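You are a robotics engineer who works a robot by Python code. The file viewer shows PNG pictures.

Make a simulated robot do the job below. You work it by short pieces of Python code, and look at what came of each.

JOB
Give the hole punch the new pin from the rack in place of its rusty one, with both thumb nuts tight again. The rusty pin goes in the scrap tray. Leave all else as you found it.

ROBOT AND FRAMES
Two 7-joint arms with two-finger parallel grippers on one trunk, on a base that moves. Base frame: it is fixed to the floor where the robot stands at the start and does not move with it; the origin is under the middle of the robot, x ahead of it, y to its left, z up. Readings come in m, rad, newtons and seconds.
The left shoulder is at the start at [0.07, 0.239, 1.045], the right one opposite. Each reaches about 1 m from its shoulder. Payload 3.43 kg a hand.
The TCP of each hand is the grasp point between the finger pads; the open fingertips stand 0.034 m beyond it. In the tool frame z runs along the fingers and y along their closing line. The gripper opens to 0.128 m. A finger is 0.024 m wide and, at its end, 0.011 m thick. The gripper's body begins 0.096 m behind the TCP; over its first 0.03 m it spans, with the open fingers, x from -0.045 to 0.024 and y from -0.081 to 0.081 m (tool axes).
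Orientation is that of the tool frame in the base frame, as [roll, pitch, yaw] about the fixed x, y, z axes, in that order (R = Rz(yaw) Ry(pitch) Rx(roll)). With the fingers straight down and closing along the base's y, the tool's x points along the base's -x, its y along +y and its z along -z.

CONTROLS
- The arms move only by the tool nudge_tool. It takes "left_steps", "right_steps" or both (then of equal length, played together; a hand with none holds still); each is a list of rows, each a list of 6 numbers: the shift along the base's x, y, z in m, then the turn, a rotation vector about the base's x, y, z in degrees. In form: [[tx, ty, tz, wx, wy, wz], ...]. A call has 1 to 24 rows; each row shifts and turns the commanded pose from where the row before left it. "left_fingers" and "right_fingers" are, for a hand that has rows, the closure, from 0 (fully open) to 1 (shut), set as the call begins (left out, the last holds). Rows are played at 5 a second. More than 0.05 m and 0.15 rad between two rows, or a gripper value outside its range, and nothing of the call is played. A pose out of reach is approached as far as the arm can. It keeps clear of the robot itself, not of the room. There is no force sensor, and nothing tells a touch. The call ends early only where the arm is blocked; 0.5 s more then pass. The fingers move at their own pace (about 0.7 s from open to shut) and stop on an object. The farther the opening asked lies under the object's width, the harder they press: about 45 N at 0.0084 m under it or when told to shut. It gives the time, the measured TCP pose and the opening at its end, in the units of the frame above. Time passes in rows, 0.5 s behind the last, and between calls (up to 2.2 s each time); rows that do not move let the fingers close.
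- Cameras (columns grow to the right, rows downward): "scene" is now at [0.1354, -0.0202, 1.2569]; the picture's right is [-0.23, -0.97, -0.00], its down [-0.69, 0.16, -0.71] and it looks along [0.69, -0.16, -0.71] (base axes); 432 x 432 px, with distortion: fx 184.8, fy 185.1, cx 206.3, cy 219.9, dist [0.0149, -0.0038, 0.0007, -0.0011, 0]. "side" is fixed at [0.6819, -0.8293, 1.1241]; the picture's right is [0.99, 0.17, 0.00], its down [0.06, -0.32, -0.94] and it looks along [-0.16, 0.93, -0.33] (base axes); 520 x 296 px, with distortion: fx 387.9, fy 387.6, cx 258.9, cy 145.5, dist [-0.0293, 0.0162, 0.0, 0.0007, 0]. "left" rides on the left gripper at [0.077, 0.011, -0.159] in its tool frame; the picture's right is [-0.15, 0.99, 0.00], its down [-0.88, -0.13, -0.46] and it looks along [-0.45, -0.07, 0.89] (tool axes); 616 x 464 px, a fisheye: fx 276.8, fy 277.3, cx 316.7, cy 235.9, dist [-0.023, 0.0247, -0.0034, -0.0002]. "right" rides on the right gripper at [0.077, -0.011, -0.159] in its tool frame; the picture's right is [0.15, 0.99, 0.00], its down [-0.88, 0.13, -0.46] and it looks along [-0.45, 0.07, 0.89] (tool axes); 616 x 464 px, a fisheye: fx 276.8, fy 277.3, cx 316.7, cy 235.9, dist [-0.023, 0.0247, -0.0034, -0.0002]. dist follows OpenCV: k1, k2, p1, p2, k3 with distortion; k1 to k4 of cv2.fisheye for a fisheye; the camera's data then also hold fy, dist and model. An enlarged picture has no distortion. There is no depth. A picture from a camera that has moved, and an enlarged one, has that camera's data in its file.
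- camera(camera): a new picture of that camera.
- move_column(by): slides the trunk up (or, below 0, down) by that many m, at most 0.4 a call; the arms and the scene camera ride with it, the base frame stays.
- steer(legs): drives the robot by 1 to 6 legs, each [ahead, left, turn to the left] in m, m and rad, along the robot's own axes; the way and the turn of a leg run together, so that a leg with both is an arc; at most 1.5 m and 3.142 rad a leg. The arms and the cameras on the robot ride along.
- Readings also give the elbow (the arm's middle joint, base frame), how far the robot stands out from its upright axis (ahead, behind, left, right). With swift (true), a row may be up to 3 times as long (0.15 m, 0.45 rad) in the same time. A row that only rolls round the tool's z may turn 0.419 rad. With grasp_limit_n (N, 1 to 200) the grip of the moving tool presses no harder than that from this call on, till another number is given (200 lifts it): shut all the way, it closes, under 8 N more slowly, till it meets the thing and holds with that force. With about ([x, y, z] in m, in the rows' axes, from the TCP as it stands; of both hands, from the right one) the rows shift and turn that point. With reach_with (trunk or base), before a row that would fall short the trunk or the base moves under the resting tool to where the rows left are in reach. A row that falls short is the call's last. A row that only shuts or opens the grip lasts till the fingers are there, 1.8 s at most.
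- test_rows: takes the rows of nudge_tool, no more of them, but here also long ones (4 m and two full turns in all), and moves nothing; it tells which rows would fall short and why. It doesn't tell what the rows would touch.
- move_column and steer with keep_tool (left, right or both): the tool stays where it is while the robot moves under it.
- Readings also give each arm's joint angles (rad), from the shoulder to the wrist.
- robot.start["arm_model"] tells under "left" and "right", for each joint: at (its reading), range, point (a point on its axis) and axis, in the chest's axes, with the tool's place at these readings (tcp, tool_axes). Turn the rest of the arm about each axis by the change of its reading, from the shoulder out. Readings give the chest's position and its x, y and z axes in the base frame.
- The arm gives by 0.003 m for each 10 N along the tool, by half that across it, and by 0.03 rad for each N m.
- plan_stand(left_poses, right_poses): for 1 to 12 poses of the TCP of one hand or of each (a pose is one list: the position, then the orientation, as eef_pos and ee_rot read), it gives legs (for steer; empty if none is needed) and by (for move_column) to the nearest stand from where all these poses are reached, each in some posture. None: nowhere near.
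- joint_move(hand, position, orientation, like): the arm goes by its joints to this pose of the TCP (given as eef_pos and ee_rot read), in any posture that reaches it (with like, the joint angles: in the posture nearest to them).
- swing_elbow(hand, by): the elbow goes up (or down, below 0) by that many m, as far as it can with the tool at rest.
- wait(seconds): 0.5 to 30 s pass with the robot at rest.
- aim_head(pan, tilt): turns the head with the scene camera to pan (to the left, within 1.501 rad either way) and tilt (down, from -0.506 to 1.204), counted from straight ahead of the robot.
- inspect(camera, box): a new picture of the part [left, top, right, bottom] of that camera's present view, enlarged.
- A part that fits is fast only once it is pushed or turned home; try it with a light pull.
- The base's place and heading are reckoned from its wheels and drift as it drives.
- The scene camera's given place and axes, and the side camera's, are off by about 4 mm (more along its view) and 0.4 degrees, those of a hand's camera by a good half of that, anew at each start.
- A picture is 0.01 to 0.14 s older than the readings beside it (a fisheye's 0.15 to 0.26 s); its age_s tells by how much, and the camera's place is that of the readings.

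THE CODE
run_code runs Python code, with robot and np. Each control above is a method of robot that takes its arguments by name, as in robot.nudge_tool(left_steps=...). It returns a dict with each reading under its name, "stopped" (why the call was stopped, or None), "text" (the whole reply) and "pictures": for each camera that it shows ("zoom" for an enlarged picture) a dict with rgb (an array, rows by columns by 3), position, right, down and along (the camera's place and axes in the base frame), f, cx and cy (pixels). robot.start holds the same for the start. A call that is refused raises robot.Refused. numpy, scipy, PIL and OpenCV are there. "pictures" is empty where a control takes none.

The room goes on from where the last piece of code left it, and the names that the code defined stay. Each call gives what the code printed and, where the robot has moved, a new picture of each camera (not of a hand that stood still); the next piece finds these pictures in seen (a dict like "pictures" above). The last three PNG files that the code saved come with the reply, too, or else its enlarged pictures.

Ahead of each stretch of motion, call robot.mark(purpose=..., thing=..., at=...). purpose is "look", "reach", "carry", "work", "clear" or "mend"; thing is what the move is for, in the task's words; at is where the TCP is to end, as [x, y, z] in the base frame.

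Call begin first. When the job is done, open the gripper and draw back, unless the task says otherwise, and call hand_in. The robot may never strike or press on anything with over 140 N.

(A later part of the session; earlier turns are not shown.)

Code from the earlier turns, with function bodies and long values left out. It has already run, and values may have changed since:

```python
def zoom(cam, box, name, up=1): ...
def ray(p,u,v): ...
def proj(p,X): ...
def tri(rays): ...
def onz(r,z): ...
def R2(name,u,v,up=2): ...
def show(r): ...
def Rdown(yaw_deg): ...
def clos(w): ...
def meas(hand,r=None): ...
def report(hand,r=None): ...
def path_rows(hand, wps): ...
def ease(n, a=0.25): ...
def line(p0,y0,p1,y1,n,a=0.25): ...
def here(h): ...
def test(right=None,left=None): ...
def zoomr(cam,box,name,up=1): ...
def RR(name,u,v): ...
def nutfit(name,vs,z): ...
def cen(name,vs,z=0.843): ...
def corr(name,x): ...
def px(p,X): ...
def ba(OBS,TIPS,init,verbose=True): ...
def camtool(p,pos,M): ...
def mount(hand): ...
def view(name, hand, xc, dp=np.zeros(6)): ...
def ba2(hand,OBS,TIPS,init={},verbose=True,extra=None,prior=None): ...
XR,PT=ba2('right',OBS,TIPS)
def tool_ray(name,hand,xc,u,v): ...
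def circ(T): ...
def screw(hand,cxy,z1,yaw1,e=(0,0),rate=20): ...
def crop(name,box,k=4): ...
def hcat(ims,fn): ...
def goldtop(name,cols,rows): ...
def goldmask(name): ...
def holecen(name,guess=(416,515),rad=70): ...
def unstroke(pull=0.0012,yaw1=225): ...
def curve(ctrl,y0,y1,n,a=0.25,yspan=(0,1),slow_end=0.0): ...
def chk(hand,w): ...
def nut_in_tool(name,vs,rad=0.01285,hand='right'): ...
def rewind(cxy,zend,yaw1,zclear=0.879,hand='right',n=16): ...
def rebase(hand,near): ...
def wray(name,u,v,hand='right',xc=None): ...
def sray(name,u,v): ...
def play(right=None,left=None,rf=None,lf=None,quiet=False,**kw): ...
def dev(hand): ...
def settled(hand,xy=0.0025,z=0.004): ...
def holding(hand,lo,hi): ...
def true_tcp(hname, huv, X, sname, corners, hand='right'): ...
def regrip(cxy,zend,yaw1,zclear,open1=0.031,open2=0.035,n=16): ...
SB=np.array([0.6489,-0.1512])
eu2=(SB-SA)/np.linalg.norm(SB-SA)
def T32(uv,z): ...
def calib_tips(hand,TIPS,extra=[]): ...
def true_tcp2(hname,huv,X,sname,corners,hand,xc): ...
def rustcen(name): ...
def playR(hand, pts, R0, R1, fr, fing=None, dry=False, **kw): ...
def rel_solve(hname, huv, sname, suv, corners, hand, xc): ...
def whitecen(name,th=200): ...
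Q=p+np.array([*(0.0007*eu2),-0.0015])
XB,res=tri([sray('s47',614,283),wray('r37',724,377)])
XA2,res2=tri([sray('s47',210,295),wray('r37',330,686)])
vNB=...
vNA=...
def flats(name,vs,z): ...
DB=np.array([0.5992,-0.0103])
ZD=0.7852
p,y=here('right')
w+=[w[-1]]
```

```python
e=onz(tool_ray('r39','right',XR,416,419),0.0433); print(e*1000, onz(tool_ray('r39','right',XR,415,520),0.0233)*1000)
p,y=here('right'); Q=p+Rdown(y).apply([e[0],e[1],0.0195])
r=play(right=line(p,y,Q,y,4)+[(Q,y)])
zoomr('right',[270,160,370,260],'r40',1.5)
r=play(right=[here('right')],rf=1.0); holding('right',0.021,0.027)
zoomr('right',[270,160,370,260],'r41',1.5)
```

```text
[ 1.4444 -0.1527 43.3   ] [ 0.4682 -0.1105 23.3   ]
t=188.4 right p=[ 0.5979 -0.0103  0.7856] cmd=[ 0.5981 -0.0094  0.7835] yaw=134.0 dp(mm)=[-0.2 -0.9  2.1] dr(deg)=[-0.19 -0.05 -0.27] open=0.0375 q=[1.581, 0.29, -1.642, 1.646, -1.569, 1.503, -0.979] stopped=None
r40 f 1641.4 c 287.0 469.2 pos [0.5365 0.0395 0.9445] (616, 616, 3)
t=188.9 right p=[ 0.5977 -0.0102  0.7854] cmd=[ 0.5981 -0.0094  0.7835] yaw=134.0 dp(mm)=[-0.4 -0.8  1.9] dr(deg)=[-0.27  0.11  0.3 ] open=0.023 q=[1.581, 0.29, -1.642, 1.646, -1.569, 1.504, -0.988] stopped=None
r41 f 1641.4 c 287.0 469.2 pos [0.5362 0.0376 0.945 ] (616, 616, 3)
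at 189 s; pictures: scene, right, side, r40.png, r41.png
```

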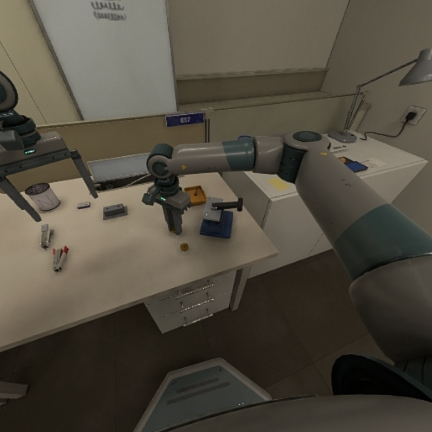

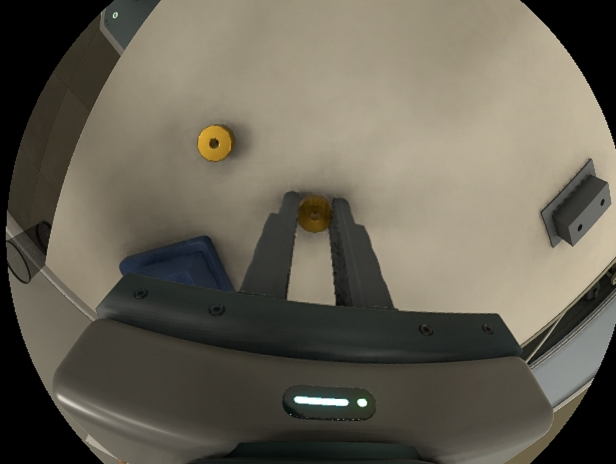

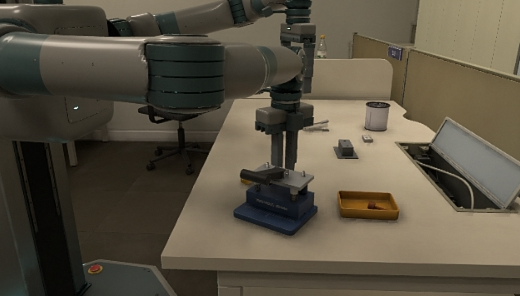

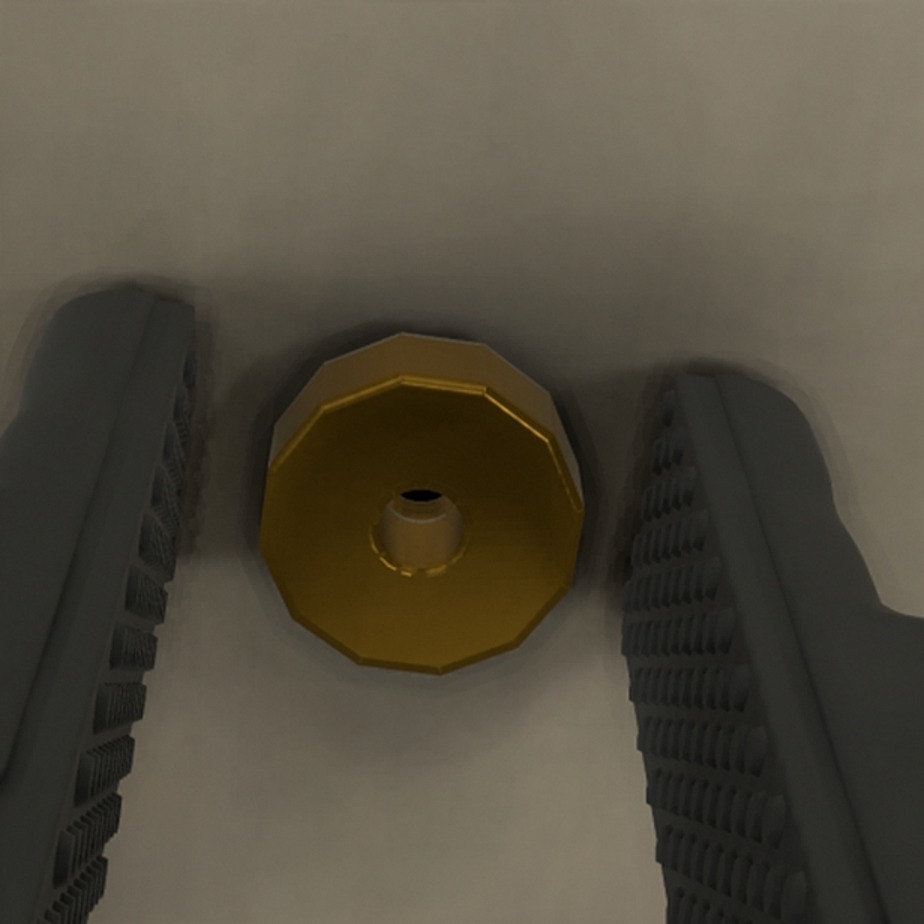

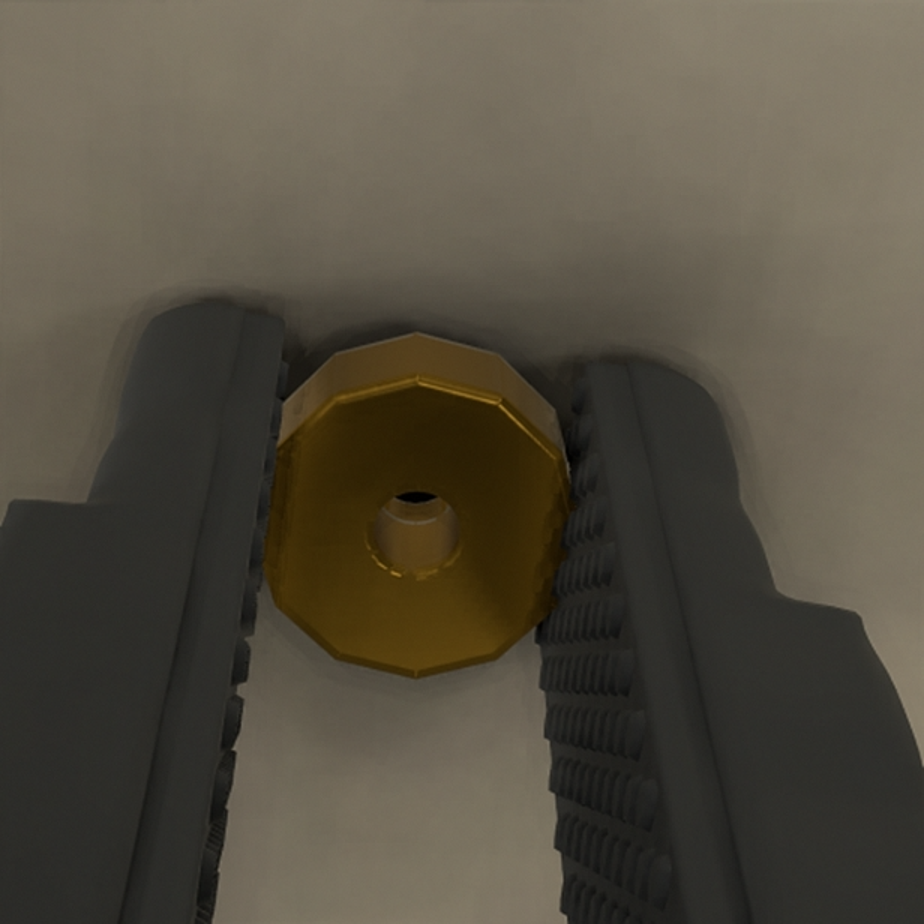

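```python
NB=np.array([0.6495,-0.1508])
robot.mark(purpose='carry',thing='far thumb nut',at=[*NB,0.870])
p,y=here('right')
w=curve([p,p+[0,0,0.05],p+[0,0,0.115],[*NB,0.905],[*NB,0.880]],y,212,17,yspan=(0.1,0.85)); w+=[w[-1]]; chk('right',w)
r=play(right=w)
BOXB=[280,150,330,190]
zoomr('side',BOXB,'s53',2)
sc=robot.camera(camera='scene')['pictures']['scene']; uv=proj(sc,[*SB,0.842])[0]
BOXS=[int(uv[0])-12,int(uv[1])-12,int(uv[0])+12,int(uv[1])+12]
zoomr('scene',BOXS,'s54',2)
zoomr('right',[270,160,370,260],'r42',1.5)
```

```text
18 max step 0.0216 max turn 7.6
t=193.0 right p=[ 0.6487 -0.152   0.8809] cmd=[ 0.6495 -0.1508  0.88  ] yaw=212.0 dp(mm)=[-0.8 -1.2  0.9] dr(deg)=[0.05 0.1  0.18] open=0.023 q=[1.655, 0.534, -1.499, 1.595, -1.497, 1.681, -2.637] stopped=None
s53 f 2859.4 c -80.1 -33.4 pos [ 0.6819 -0.8293  1.1241] (295, 520, 3)
s54 f 2809.0 c 174.6 563.4 pos [ 0.136  -0.0182  1.2577] (432, 432, 3)
r42 f 1641.4 c 287.0 469.2 pos [ 0.589  -0.2012  1.0416] (616, 616, 3)
at 193 s; pictures: scene, right, side, s53.png, s54.png, r42.png
```

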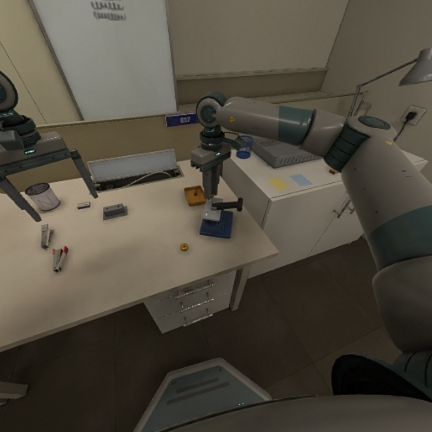

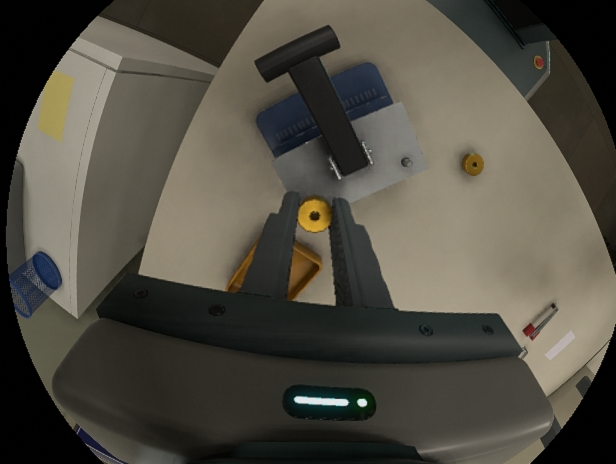

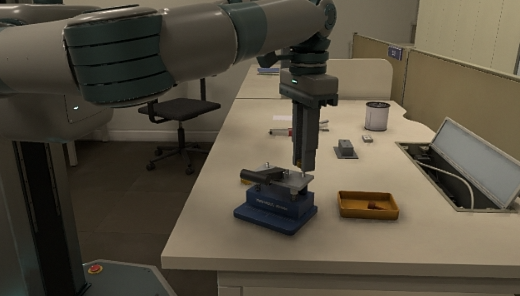

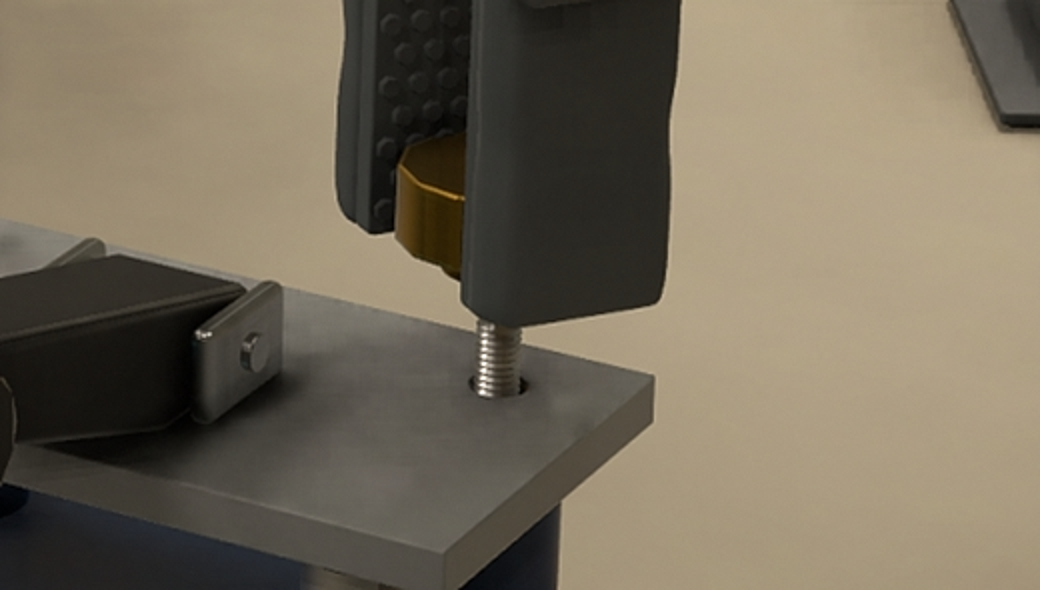

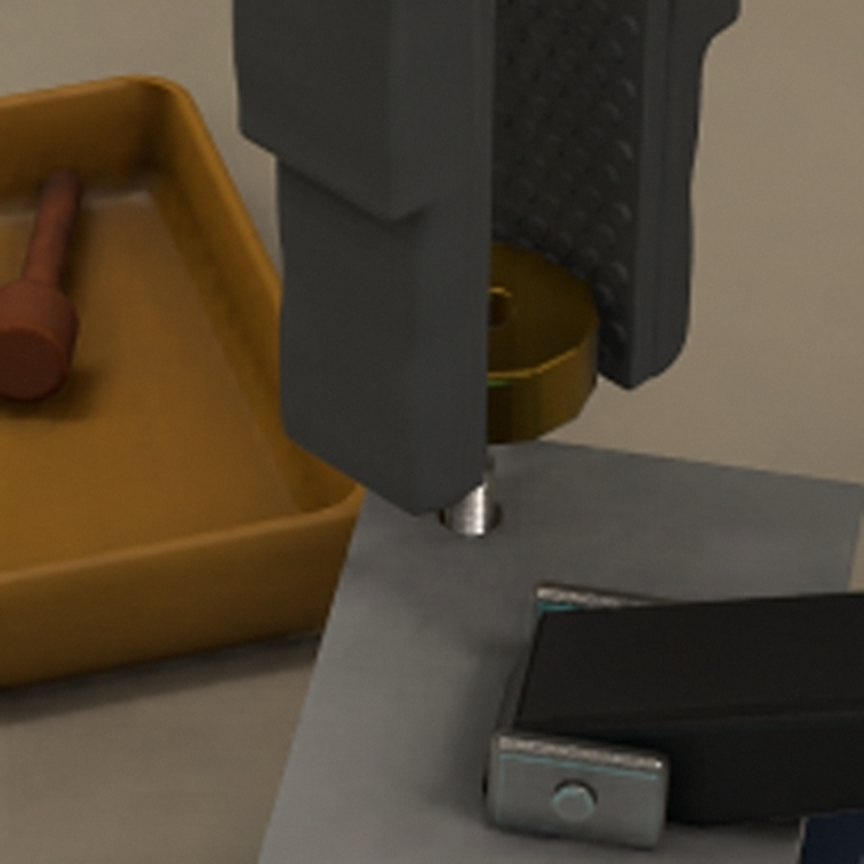

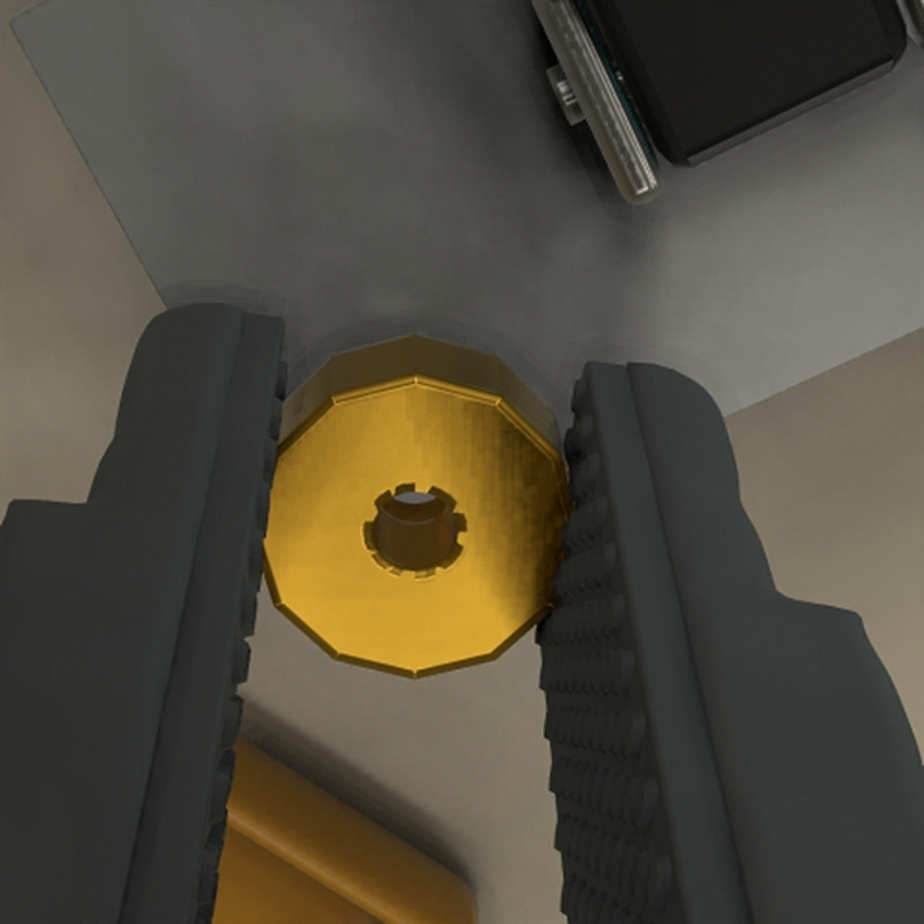

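```python
def offset2(sname,s_nut,s_stud,cname,c_nut,c_stud):
    Xn,r1=tri([sray(sname,*s_nut),R2(cname,*c_nut)]); Xs,r2=tri([sray(sname,*s_stud),R2(cname,*c_stud)])
    print('nut',Xn,r1,'stud',Xs,r2,'stud-nut mm',(Xs-Xn)*1000); return Xs-Xn
d=offset2('s53',(497,167),(499,386),'s54',(489,305),(471,520))
```

```text
nut [ 0.6487 -0.1561  0.8613] [0.0012 0.0012] stud [ 0.6495 -0.1543  0.83  ] [0.0003 0.0003] stud-nut mm [  0.7766   1.7963 -31.3395]
at 193 s; pictures: none, as the robot has not moved
```

```python
def azi(r1,r2):
    (o1,d1),(o2,d2)=r1,r2
    t=np.linalg.solve(np.c_[d1[:2],-d2[:2]],(o2-o1)[:2]); return (o1+t[0]*d1),(o2+t[1]*d2)[2]
n_=azi(sray('s53',497,185),R2('s54',489,305)); s_=azi(sray('s53',499,386),R2('s54',471,520))
print(n_,s_,(s_[0]-n_[0])*1000)
zoomr('right',[255,85,445,235],'r43',1.5)
```

```text
(array([ 0.648 , -0.1554,  0.8576]), np.float64(0.8632386061664057)) (array([ 0.6493, -0.1541,  0.8296]), np.float64(0.8305866480736082)) [  1.2322   1.2881 -28.0332]
r43 f 749.3 c 190.5 558.8 pos [ 0.589  -0.2012  1.0416] (616, 616, 3)
at 193 s; pictures: r43.png
```

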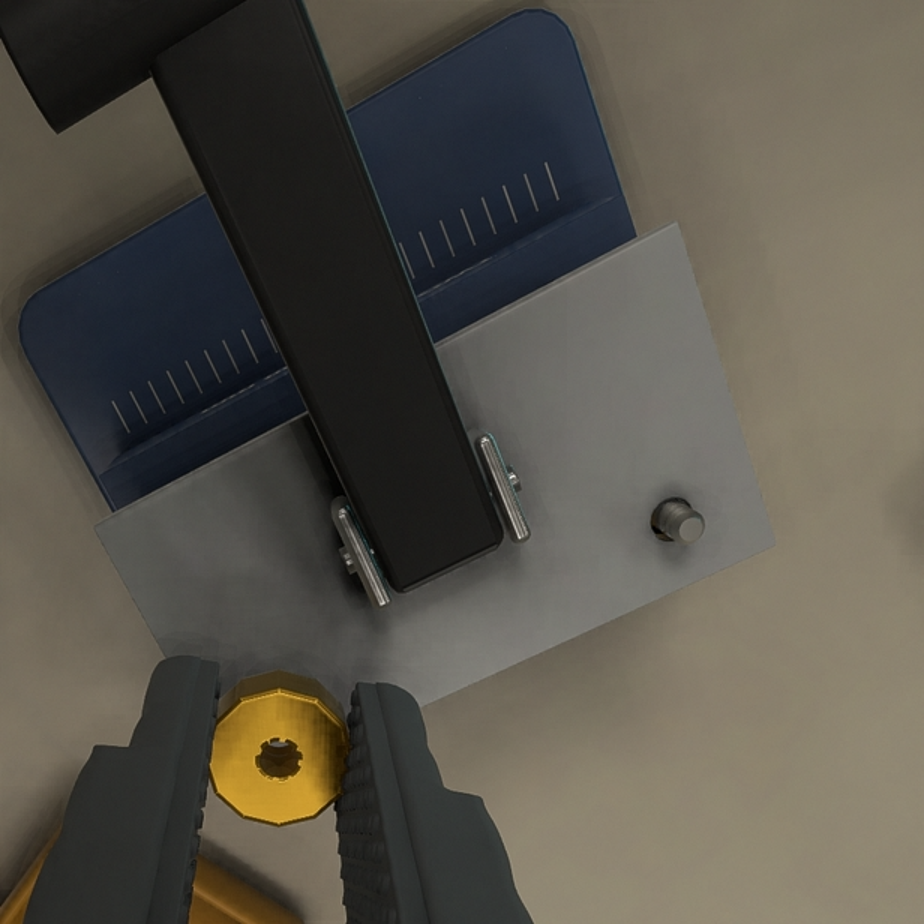

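```python
zt=0.8808
a=onz(tool_ray('r43','right',XR,690,530),zt-0.8386); f1=onz(tool_ray('r43','right',XR,94,527),zt-0.8262); f2=onz(tool_ray('r43','right',XR,678,223),zt-0.8262)
u=(f1-f2); print(np.linalg.norm(u)); u/=np.linalg.norm(u); b=a+0.08*u
n=onz(tool_ray('r43','right',XR,279,759),0.0233)
print(b*1000,n*1000,Rdown(212).apply(b-n)*1000)
```

```text
0.11181920310744561
[-0.4807  0.2723 42.2   ] [-0.3781  0.0469 23.3   ] [ -0.0324   0.2455 -18.9   ]
at 193 s; pictures: none, as the robot has not moved
```

```python
p,y=here('right'); Q=p+np.array([0.0011,0.0012,-0.004])
r=play(right=line(p,y,Q,y,3)+[(Q,y)])
zoomr('side',BOXB,'s55',2); zoomr('scene',BOXS,'s56',2)
```

```text
t=193.9 right p=[ 0.649  -0.1483  0.8785] cmd=[ 0.6506 -0.1496  0.876 ] yaw=212.0 dp(mm)=[-1.6  1.3  2.5] dr(deg)=[ 0.11 -0.    0.23] open=0.023 q=[1.649, 0.531, -1.501, 1.592, -1.503, 1.676, -2.639] stopped=None
s55 f 2859.4 c -80.1 -33.4 pos [ 0.6819 -0.8293  1.1241] (295, 520, 3)
s56 f 2809.0 c 174.6 563.4 pos [ 0.1361 -0.0182  1.2577] (432, 432, 3)
at 194 s; pictures: scene, right, side, s55.png, s56.png
```

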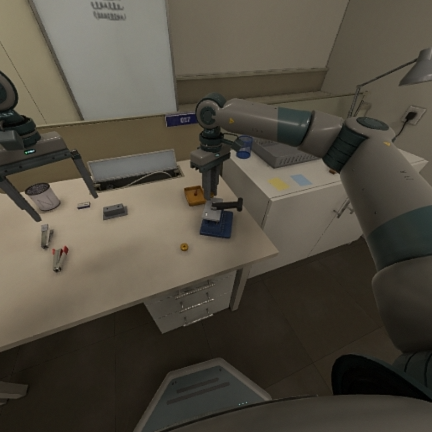

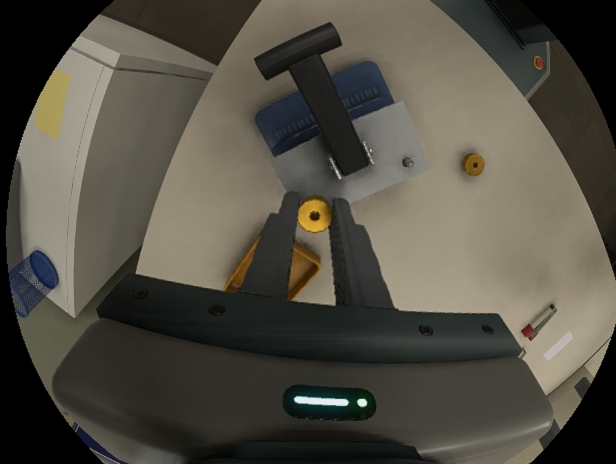

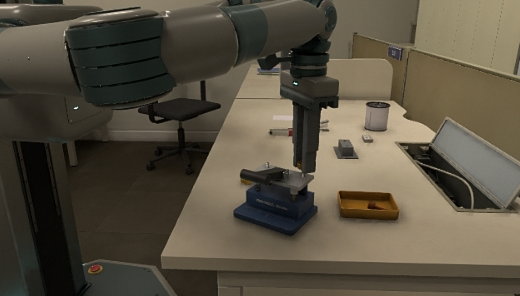

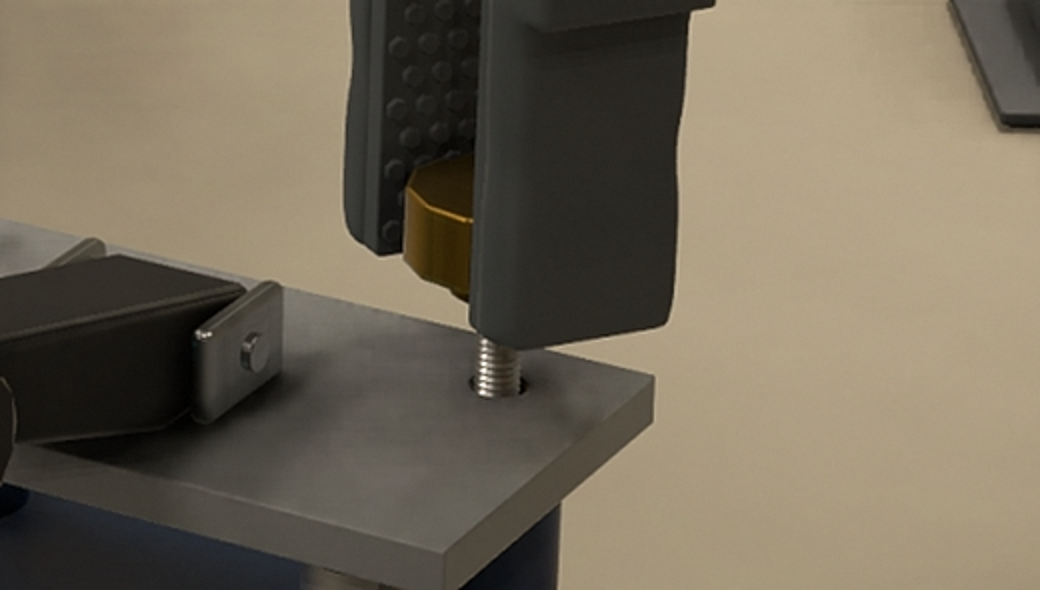

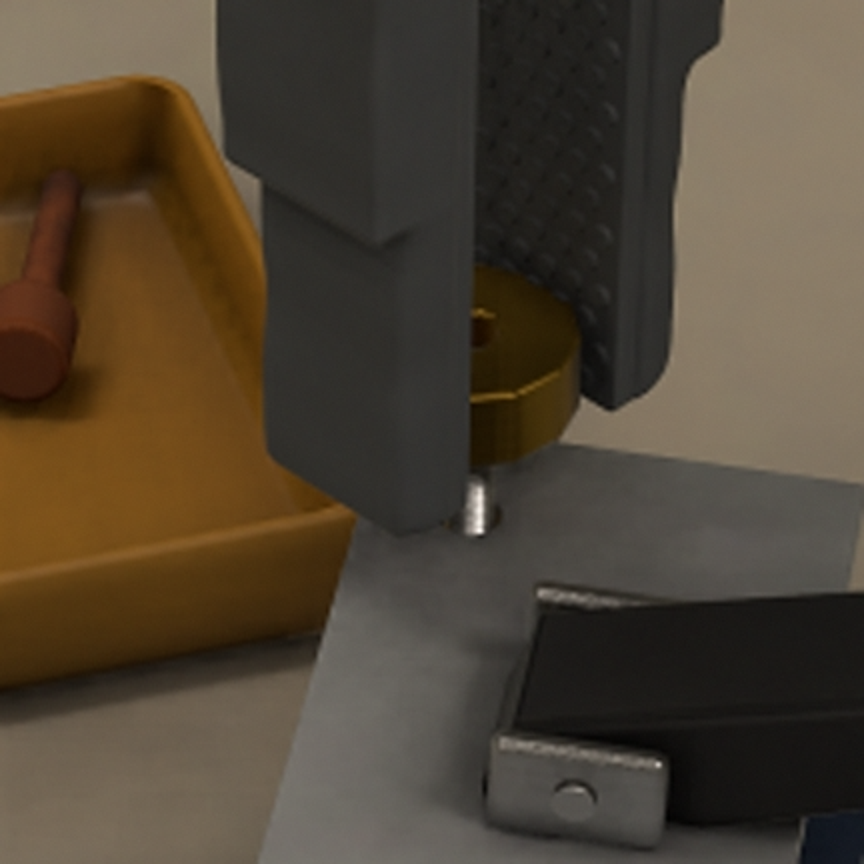

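```python
CB=(205,225)
def ntop(name,cols): return goldtop(name,cols,(40,200))
t_a=ntop('s55',CB)
p,y=here('right'); Q=p+np.array([0,-0.0003,-0.006])
r=play(right=line(p,y,Q,y,3)+[(Q,y)])
zoomr('side',BOXB,'s57',2); t_b=ntop('s57',CB); print((t_b-t_a)/7.3)
if (t_b-t_a)/7.3>4.5:
    Q2=Q+[0,0,-0.0045]
    r=play(right=line(Q,y,Q2,y,3)+[(Q2,y)])
    zoomr('side',BOXB,'s58',2); t_c=ntop('s58',CB); print((t_c-t_b)/7.3)
zoomr('right',[270,160,370,260],'r44',1.5)
```

```text
t=194.9 right p=[ 0.6495 -0.1506  0.8726] cmd=[ 0.6506 -0.1499  0.87  ] yaw=212.0 dp(mm)=[-1.1 -0.7  2.6] dr(deg)=[0.2  0.06 0.18] open=0.023 q=[1.642, 0.534, -1.503, 1.595, -1.508, 1.669, -2.637] stopped=None
s57 f 2859.4 c -80.1 -33.4 pos [ 0.6819 -0.8293  1.1241] (295, 520, 3)
5.6334703340682095
t=195.9 right p=[ 0.6493 -0.1517  0.8678] cmd=[ 0.6506 -0.1499  0.8655] yaw=212.0 dp(mm)=[-1.3 -1.8  2.3] dr(deg)=[0.28 0.04 0.29] open=0.023 q=[1.635, 0.534, -1.504, 1.592, -1.511, 1.663, -2.642] stopped=None
s58 f 2859.4 c -80.1 -33.4 pos [ 0.6819 -0.8293  1.1241] (295, 520, 3)
3.5765558194101996
r44 f 1641.4 c 287.0 469.2 pos [ 0.5891 -0.2008  1.0282] (616, 616, 3)
at 196 s; pictures: scene, right, side, s57.png, s58.png, r44.png
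```

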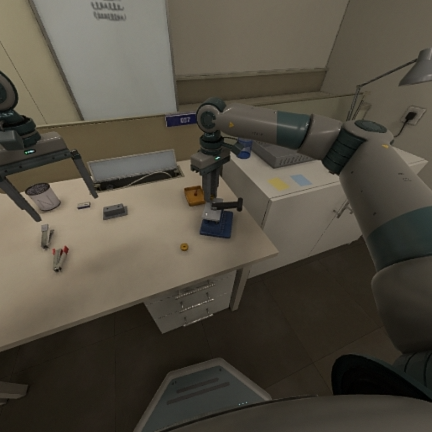

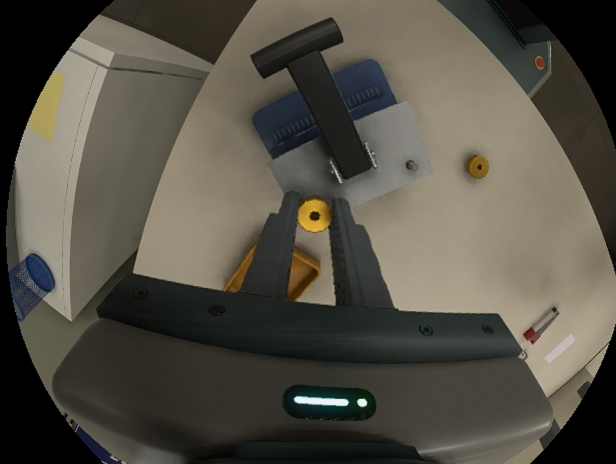

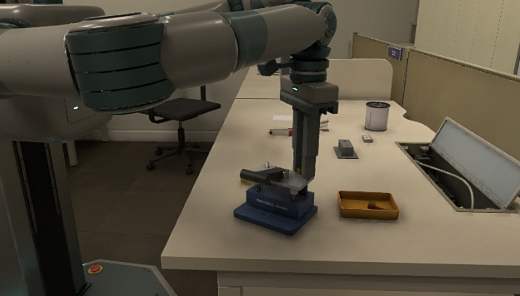

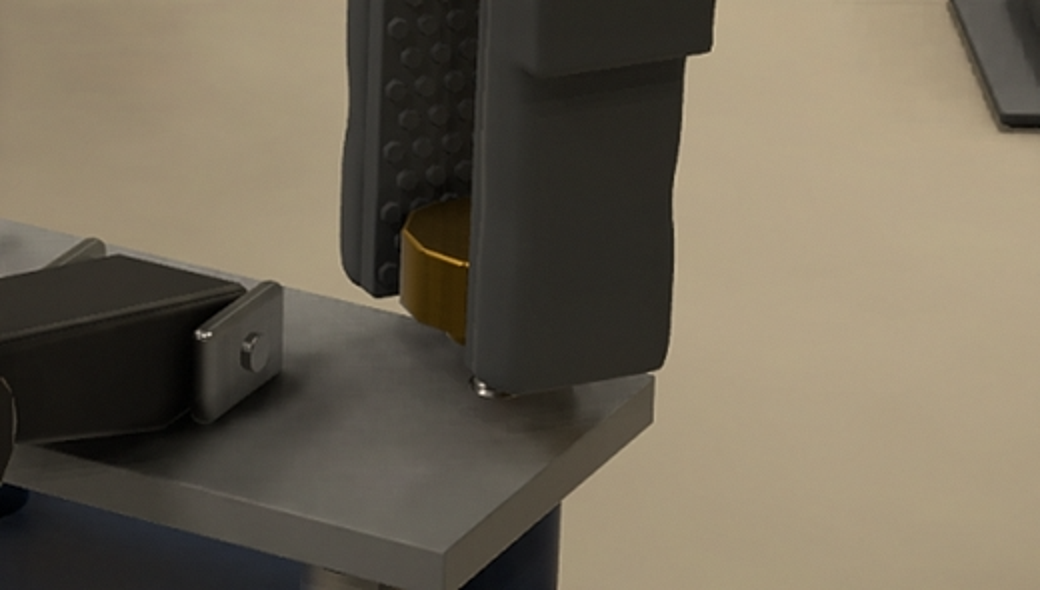

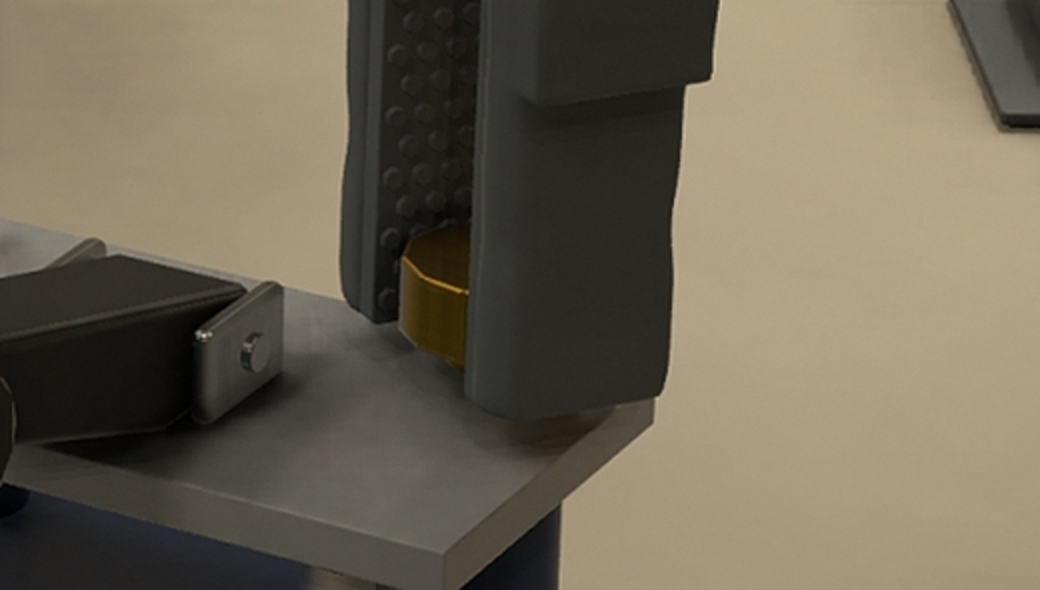

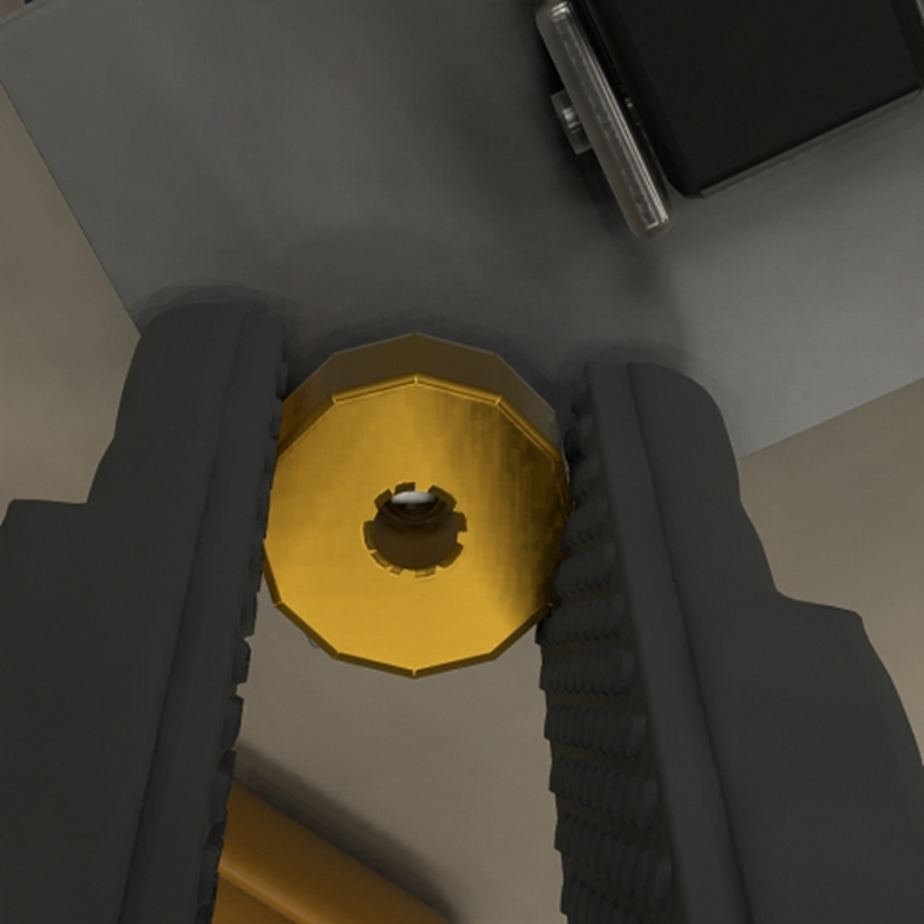

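```python
robot.mark(purpose='work',thing='far thumb nut',at=[*NB,0.8645])
p,y=here('right')
w=screw('right',None,p[2]-0.0014,-95,e=(-0.0002,0),rate=19); chk('right',w)
r=play(right=w,swift=True)
zoomr('side',BOXB,'s59',2)
zoomr('right',[270,160,370,260],'r45',1.5)
print(ntop('s58',CB),ntop('s59',CB),ntop('s59',(238,258)))
```

```text
20 max step 0.0001 max turn 17.2
t=200.5 right p=[ 0.6502 -0.1507  0.8678] cmd=[ 0.6508 -0.15    0.8641] yaw=-95.0 dp(mm)=[-0.6 -0.7  3.7] dr(deg)=[ 0.16 -0.11  0.29] open=0.023 q=[1.768, 0.529, -1.71, 1.595, -1.403, 1.524, 2.704] stopped=None
s59 f 2859.4 c -80.1 -33.4 pos [ 0.6819 -0.8293  1.1241] (295, 520, 3)
r45 f 1641.4 c 287.0 469.2 pos [ 0.6538 -0.2274  1.0272] (616, 616, 3)
228.98914597214613 235.0700592263096 226.31786611435118
at 200 s; pictures: scene, right, side, s59.png, r45.png
```

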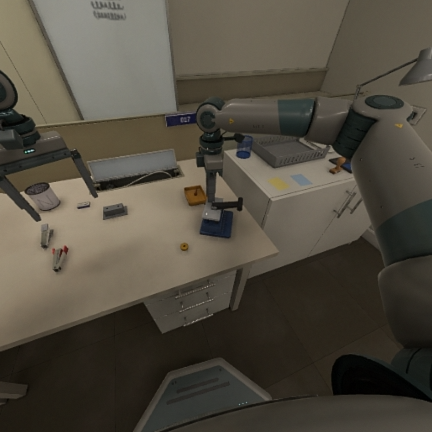

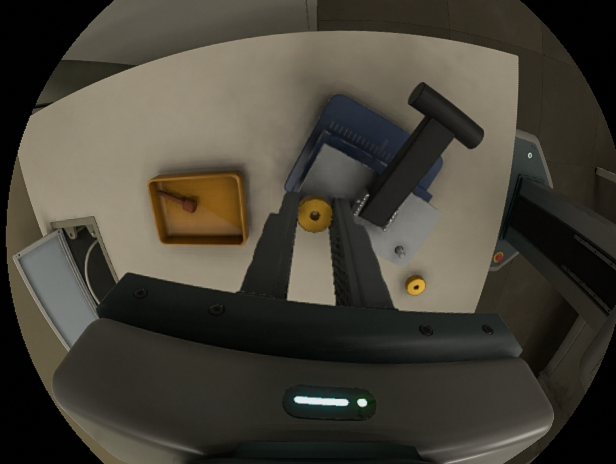

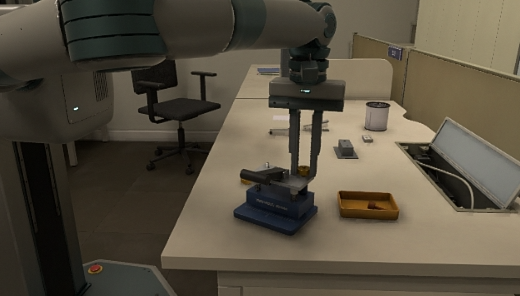

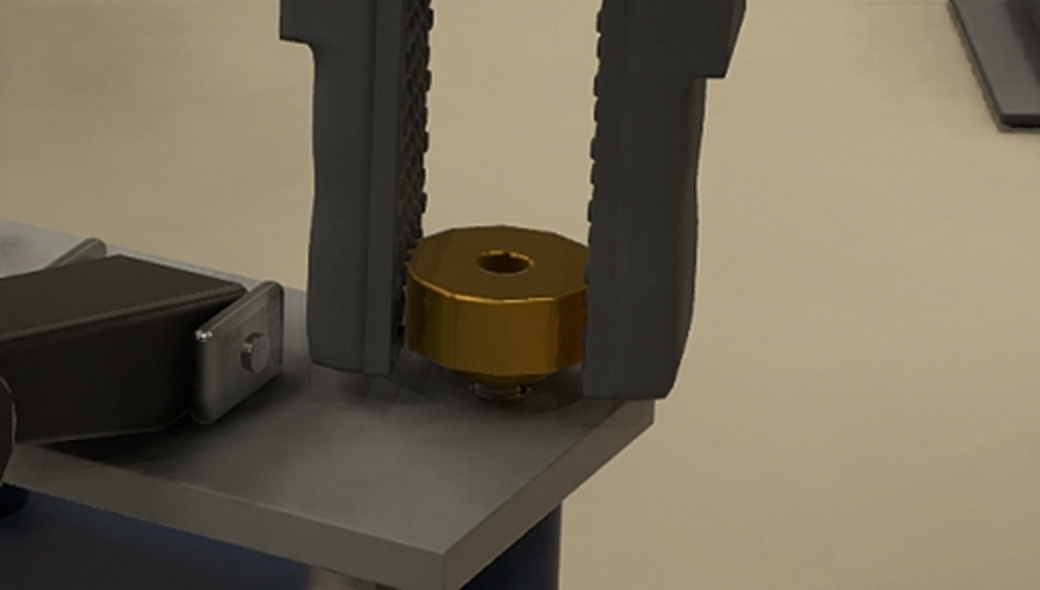

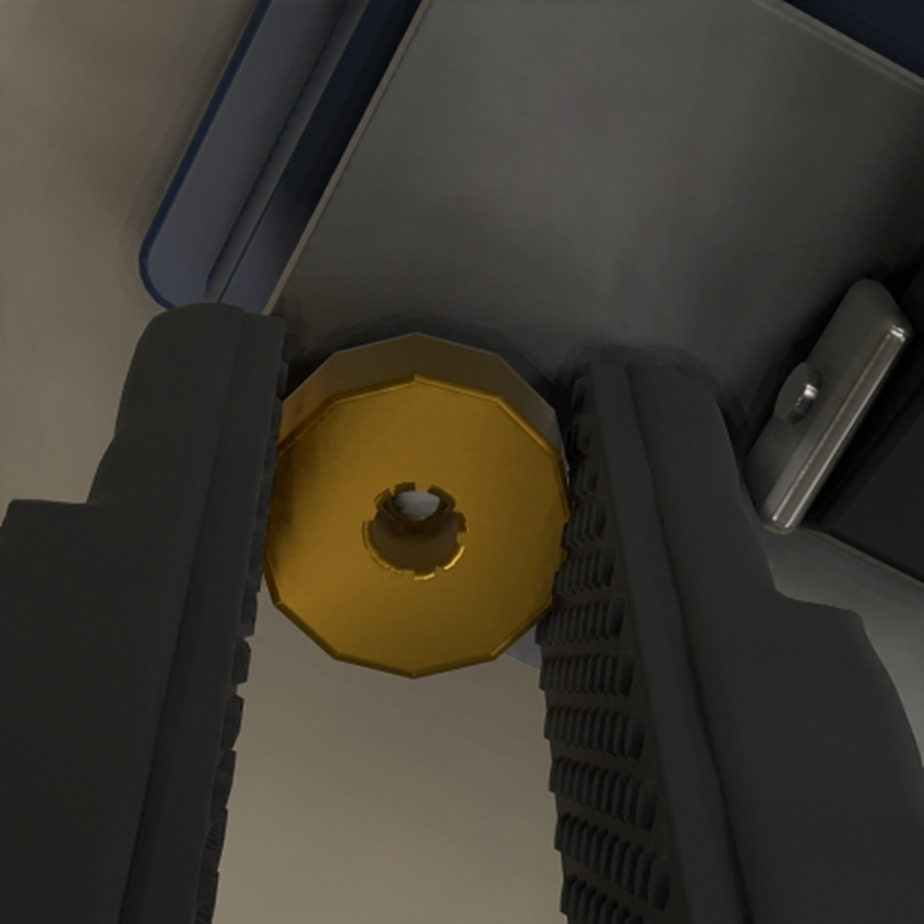

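```python
def regripT(cxy,zend,yaw1,zclear,open1=0.0295,open2=0.035,n=15,relax=0.0015):
    p0,y0=here('right'); ts=ease(n,0.18); out=[(p0+[0,0,relax],y0),(p0+[0,0,relax+0.004],y0)]
    z1=p0[2]+relax+0.004
    for i,t in enumerate(ts):
        out.append((np.array([*(p0[:2]+(np.array(cxy)-p0[:2])*t),z1+(zclear-z1)*min(1,(i+1)/2)]),y0+(yaw1-y0)*t))
    out=[(p0.copy(),y0)]+out
    play(right=out,rf=clos(open1),swift=True); settled('right',xy=0.0035)
    play(right=line(*here('right'),[*cxy,zend],yaw1,3),rf=clos(open2)); settled('right',xy=0.003,z=0.0045)
    play(right=[here('right')],rf=1.0,quiet=True); holding('right',0.021,0.027)
def instroke(yaw1,rate=23,extra=0.0004):
    p,y=here('right')
    w=screw('right',None,p[2]-0.001*(y-yaw1)/360-extra,yaw1,rate=rate)
    return play(right=w,swift=True)
CB2=(240,258); SEAT_B=None
NB=np.array([0.6504,-0.1502])
t_prev=ntop('s59',CB2); zn=0.8456
for k in range(2):
    regripT(NB,zn+0.0233-0.0018,214,0.882)
    zoomr('right',[270,160,370,260],f'rT{k}',1.5)
    instroke(-97)
    zoomr('side',BOXB,f'sT{k}',2); t=ntop(f'sT{k}',CB2); d=(t-t_prev)/7.3; t_prev=t; zn-=d/1000; print('sank',round(d,2),'top',round(zn,4))
    if not 0.55<d<1.2: break
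```

```text
t=204.9 right p=[ 0.6492 -0.1511  0.882 ] cmd=[ 0.6504 -0.1502  0.882 ] yaw=214.0 dp(mm)=[-1.2 -0.9  0. ] dr(deg)=[ 0.22 -0.06  0.18] open=0.0291 q=[1.663, 0.531, -1.485, 1.583, -1.491, 1.695, -2.677] stopped=None
t=206.0 right p=[ 0.6493 -0.1515  0.8704] cmd=[ 0.6504 -0.1502  0.8671] yaw=214.0 dp(mm)=[-1.1 -1.3  3.3] dr(deg)=[0.16 0.04 0.18] open=0.0354 q=[1.644, 0.532, -1.492, 1.593, -1.506, 1.679, -2.67] stopped=None
rT0 f 1641.4 c 287.0 469.2 pos [ 0.5911 -0.2036  1.0274] (616, 616, 3)
t=210.3 right p=[ 0.6495 -0.1511  0.8682] cmd=[ 0.6504 -0.1502  0.8658] yaw=-97.0 dp(mm)=[-0.9 -0.9  2.4] dr(deg)=[ 0.07  0.08 -0.17] open=0.0231 q=[1.756, 0.529, -1.667, 1.59, -1.414, 1.564, 2.749] stopped=None
sT0 f 2859.4 c -80.1 -33.4 pos [ 0.6819 -0.8293  1.1241] (295, 520, 3)
sank 0.85 top 0.8448
t=214.8 right p=[ 0.6497 -0.1511  0.8831] cmd=[ 0.6504 -0.1502  0.882 ] yaw=214.0 dp(mm)=[-0.7 -0.9  1.1] dr(deg)=[ 0.12 -0.13 -0.05] open=0.0292 q=[1.628, 0.531, -1.447, 1.59, -1.52, 1.717, -2.667] stopped=None
t=215.8 right p=[ 0.6495 -0.1525  0.8681] cmd=[ 0.6504 -0.1502  0.8663] yaw=214.0 dp(mm)=[-0.9 -2.3  1.8] dr(deg)=[ 0.05 -0.03 -0.05] open=0.0348 q=[1.609, 0.532, -1.456, 1.592, -1.536, 1.702, -2.67] stopped=None
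rT1 f 1641.4 c 287.0 469.2 pos [ 0.5927 -0.2033  1.0263] (616, 616, 3)
t=220.3 right p=[ 0.6493 -0.1506  0.8671] cmd=[ 0.6504 -0.1502  0.865 ] yaw=-97.0 dp(mm)=[-1.1 -0.4  2.1] dr(deg)=[ 0.35 -0.01 -0.  ] open=0.0231 q=[1.665, 0.534, -1.536, 1.592, -1.489, 1.644, 2.756] stopped=None
sT1 f 2859.4 c -80.1 -33.4 pos [ 0.6819 -0.8293  1.1241] (295, 520, 3)
sank 1.08 top 0.8437
at 220 s; pictures: scene, side, sT0.png, rT1.png, sT1.png
```

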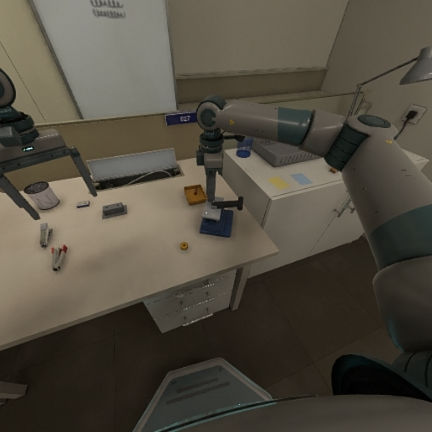

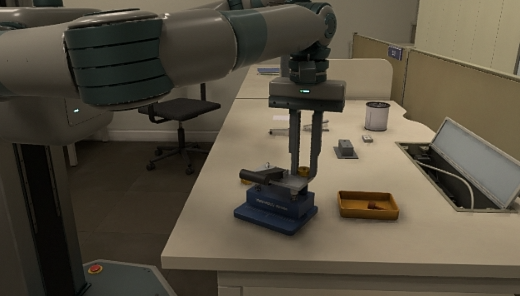

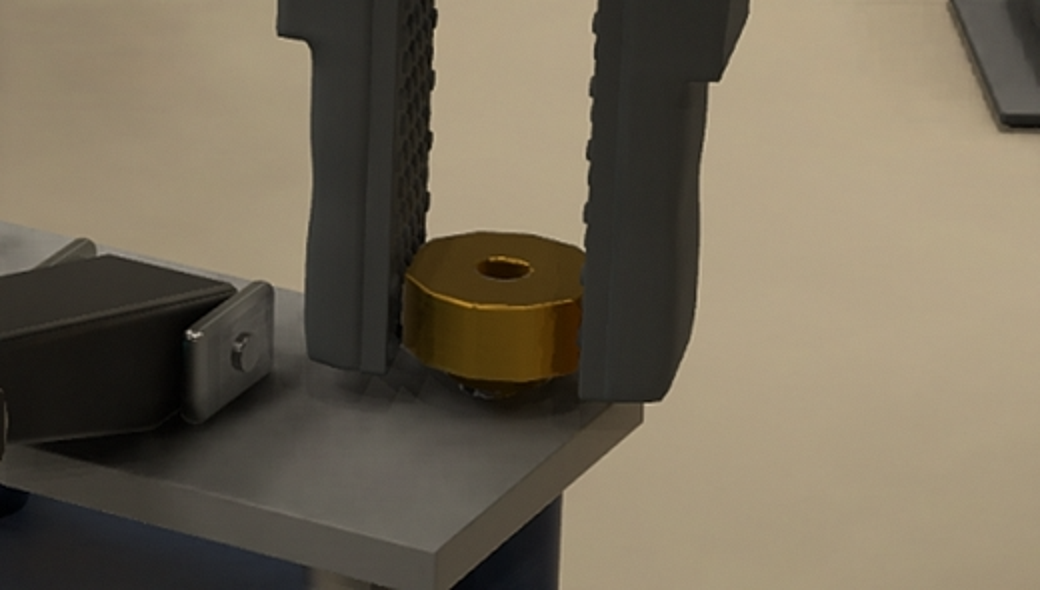

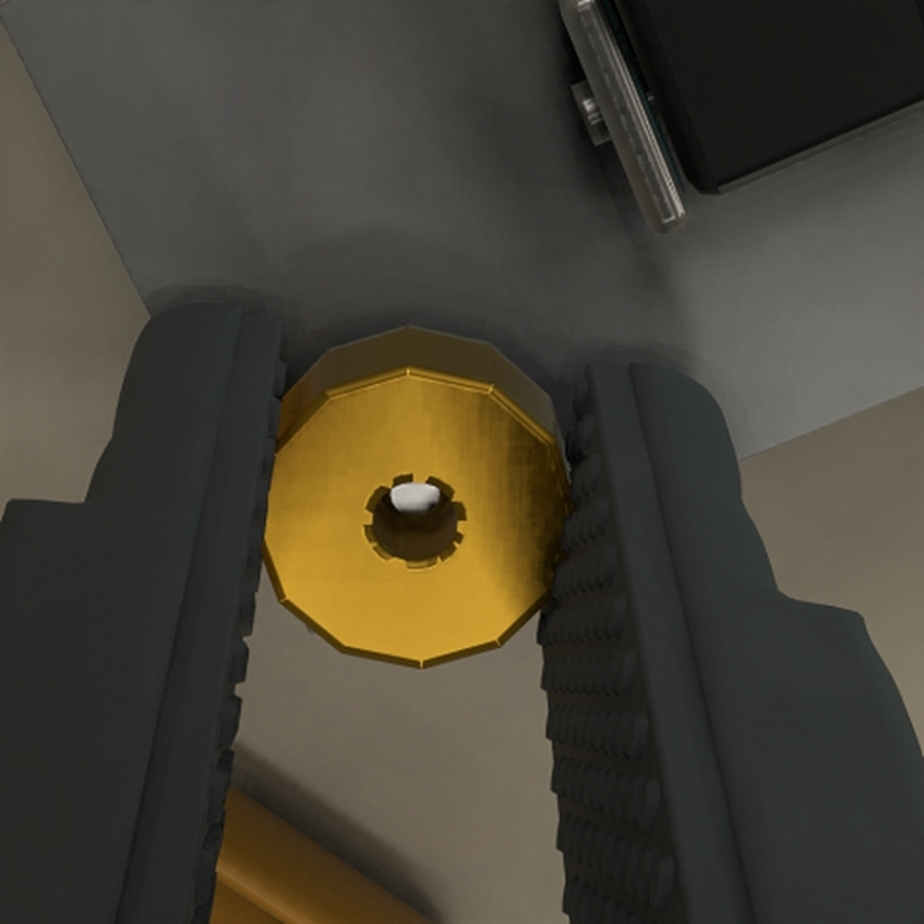

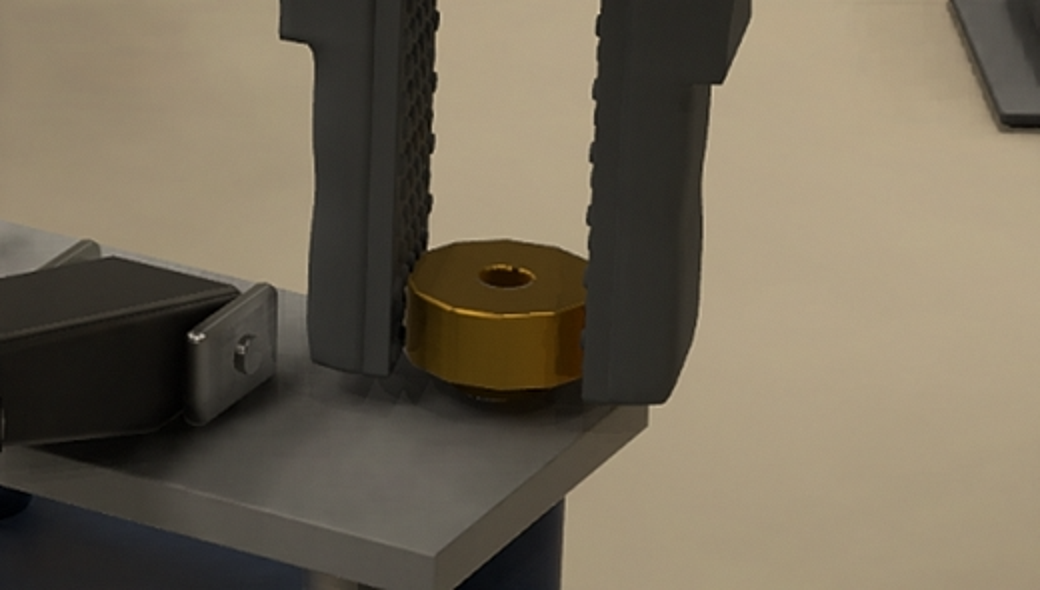

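```python
NB=np.array([0.6507,-0.1500])
regripT(NB,0.8645,214,0.881,open1=0.0285)
instroke(-97,rate=21)
zoomr('side',BOXB,'sT2',2); t=ntop('sT2',CB2); print((t-t_prev)/7.3,t); t_prev=t
zoomr('right',[270,160,370,260],'rT2',1.5)
zoomr('side',[232,150,332,235],'s60',2)
```

```text
t=224.5 right p=[ 0.6497 -0.1507  0.882 ] cmd=[ 0.6507 -0.15    0.881 ] yaw=214.0 dp(mm)=[-1.  -0.7  1. ] dr(deg)=[0.16 0.04 0.13] open=0.0284 q=[1.59, 0.524, -1.401, 1.588, -1.552, 1.744, -2.669] stopped=None
t=225.6 right p=[ 0.6507 -0.1514  0.8652] cmd=[ 0.6507 -0.15    0.8645] yaw=214.0 dp(mm)=[ 0.  -1.4  0.7] dr(deg)=[0.25 0.1  0.18] open=0.035 q=[1.567, 0.527, -1.41, 1.595, -1.571, 1.724, -2.672] stopped=None
t=232.7 right p=[ 0.6491 -0.1506  0.8639] cmd=[ 0.6507 -0.15    0.8632] yaw=-97.0 dp(mm)=[-1.6 -0.6  0.7] dr(deg)=[ 0.22 -0.06  0.23] open=0.0228 q=[1.538, 0.527, -1.381, 1.599, -1.597, 1.738, 2.758] stopped=None
sT2 f 2859.4 c -80.1 -33.4 pos [ 0.6819 -0.8293  1.1241] (295, 520, 3)
0.8724901616058798 246.705209414015
rT2 f 1641.4 c 287.0 469.2 pos [ 0.6524 -0.2278  1.023 ] (616, 616, 3)
s60 f 1344.1 c 179.7 -15.7 pos [ 0.6819 -0.8293  1.1241] (295, 520, 3)
at 233 s; pictures: scene, right, side, sT2.png, rT2.png, s60.png
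```

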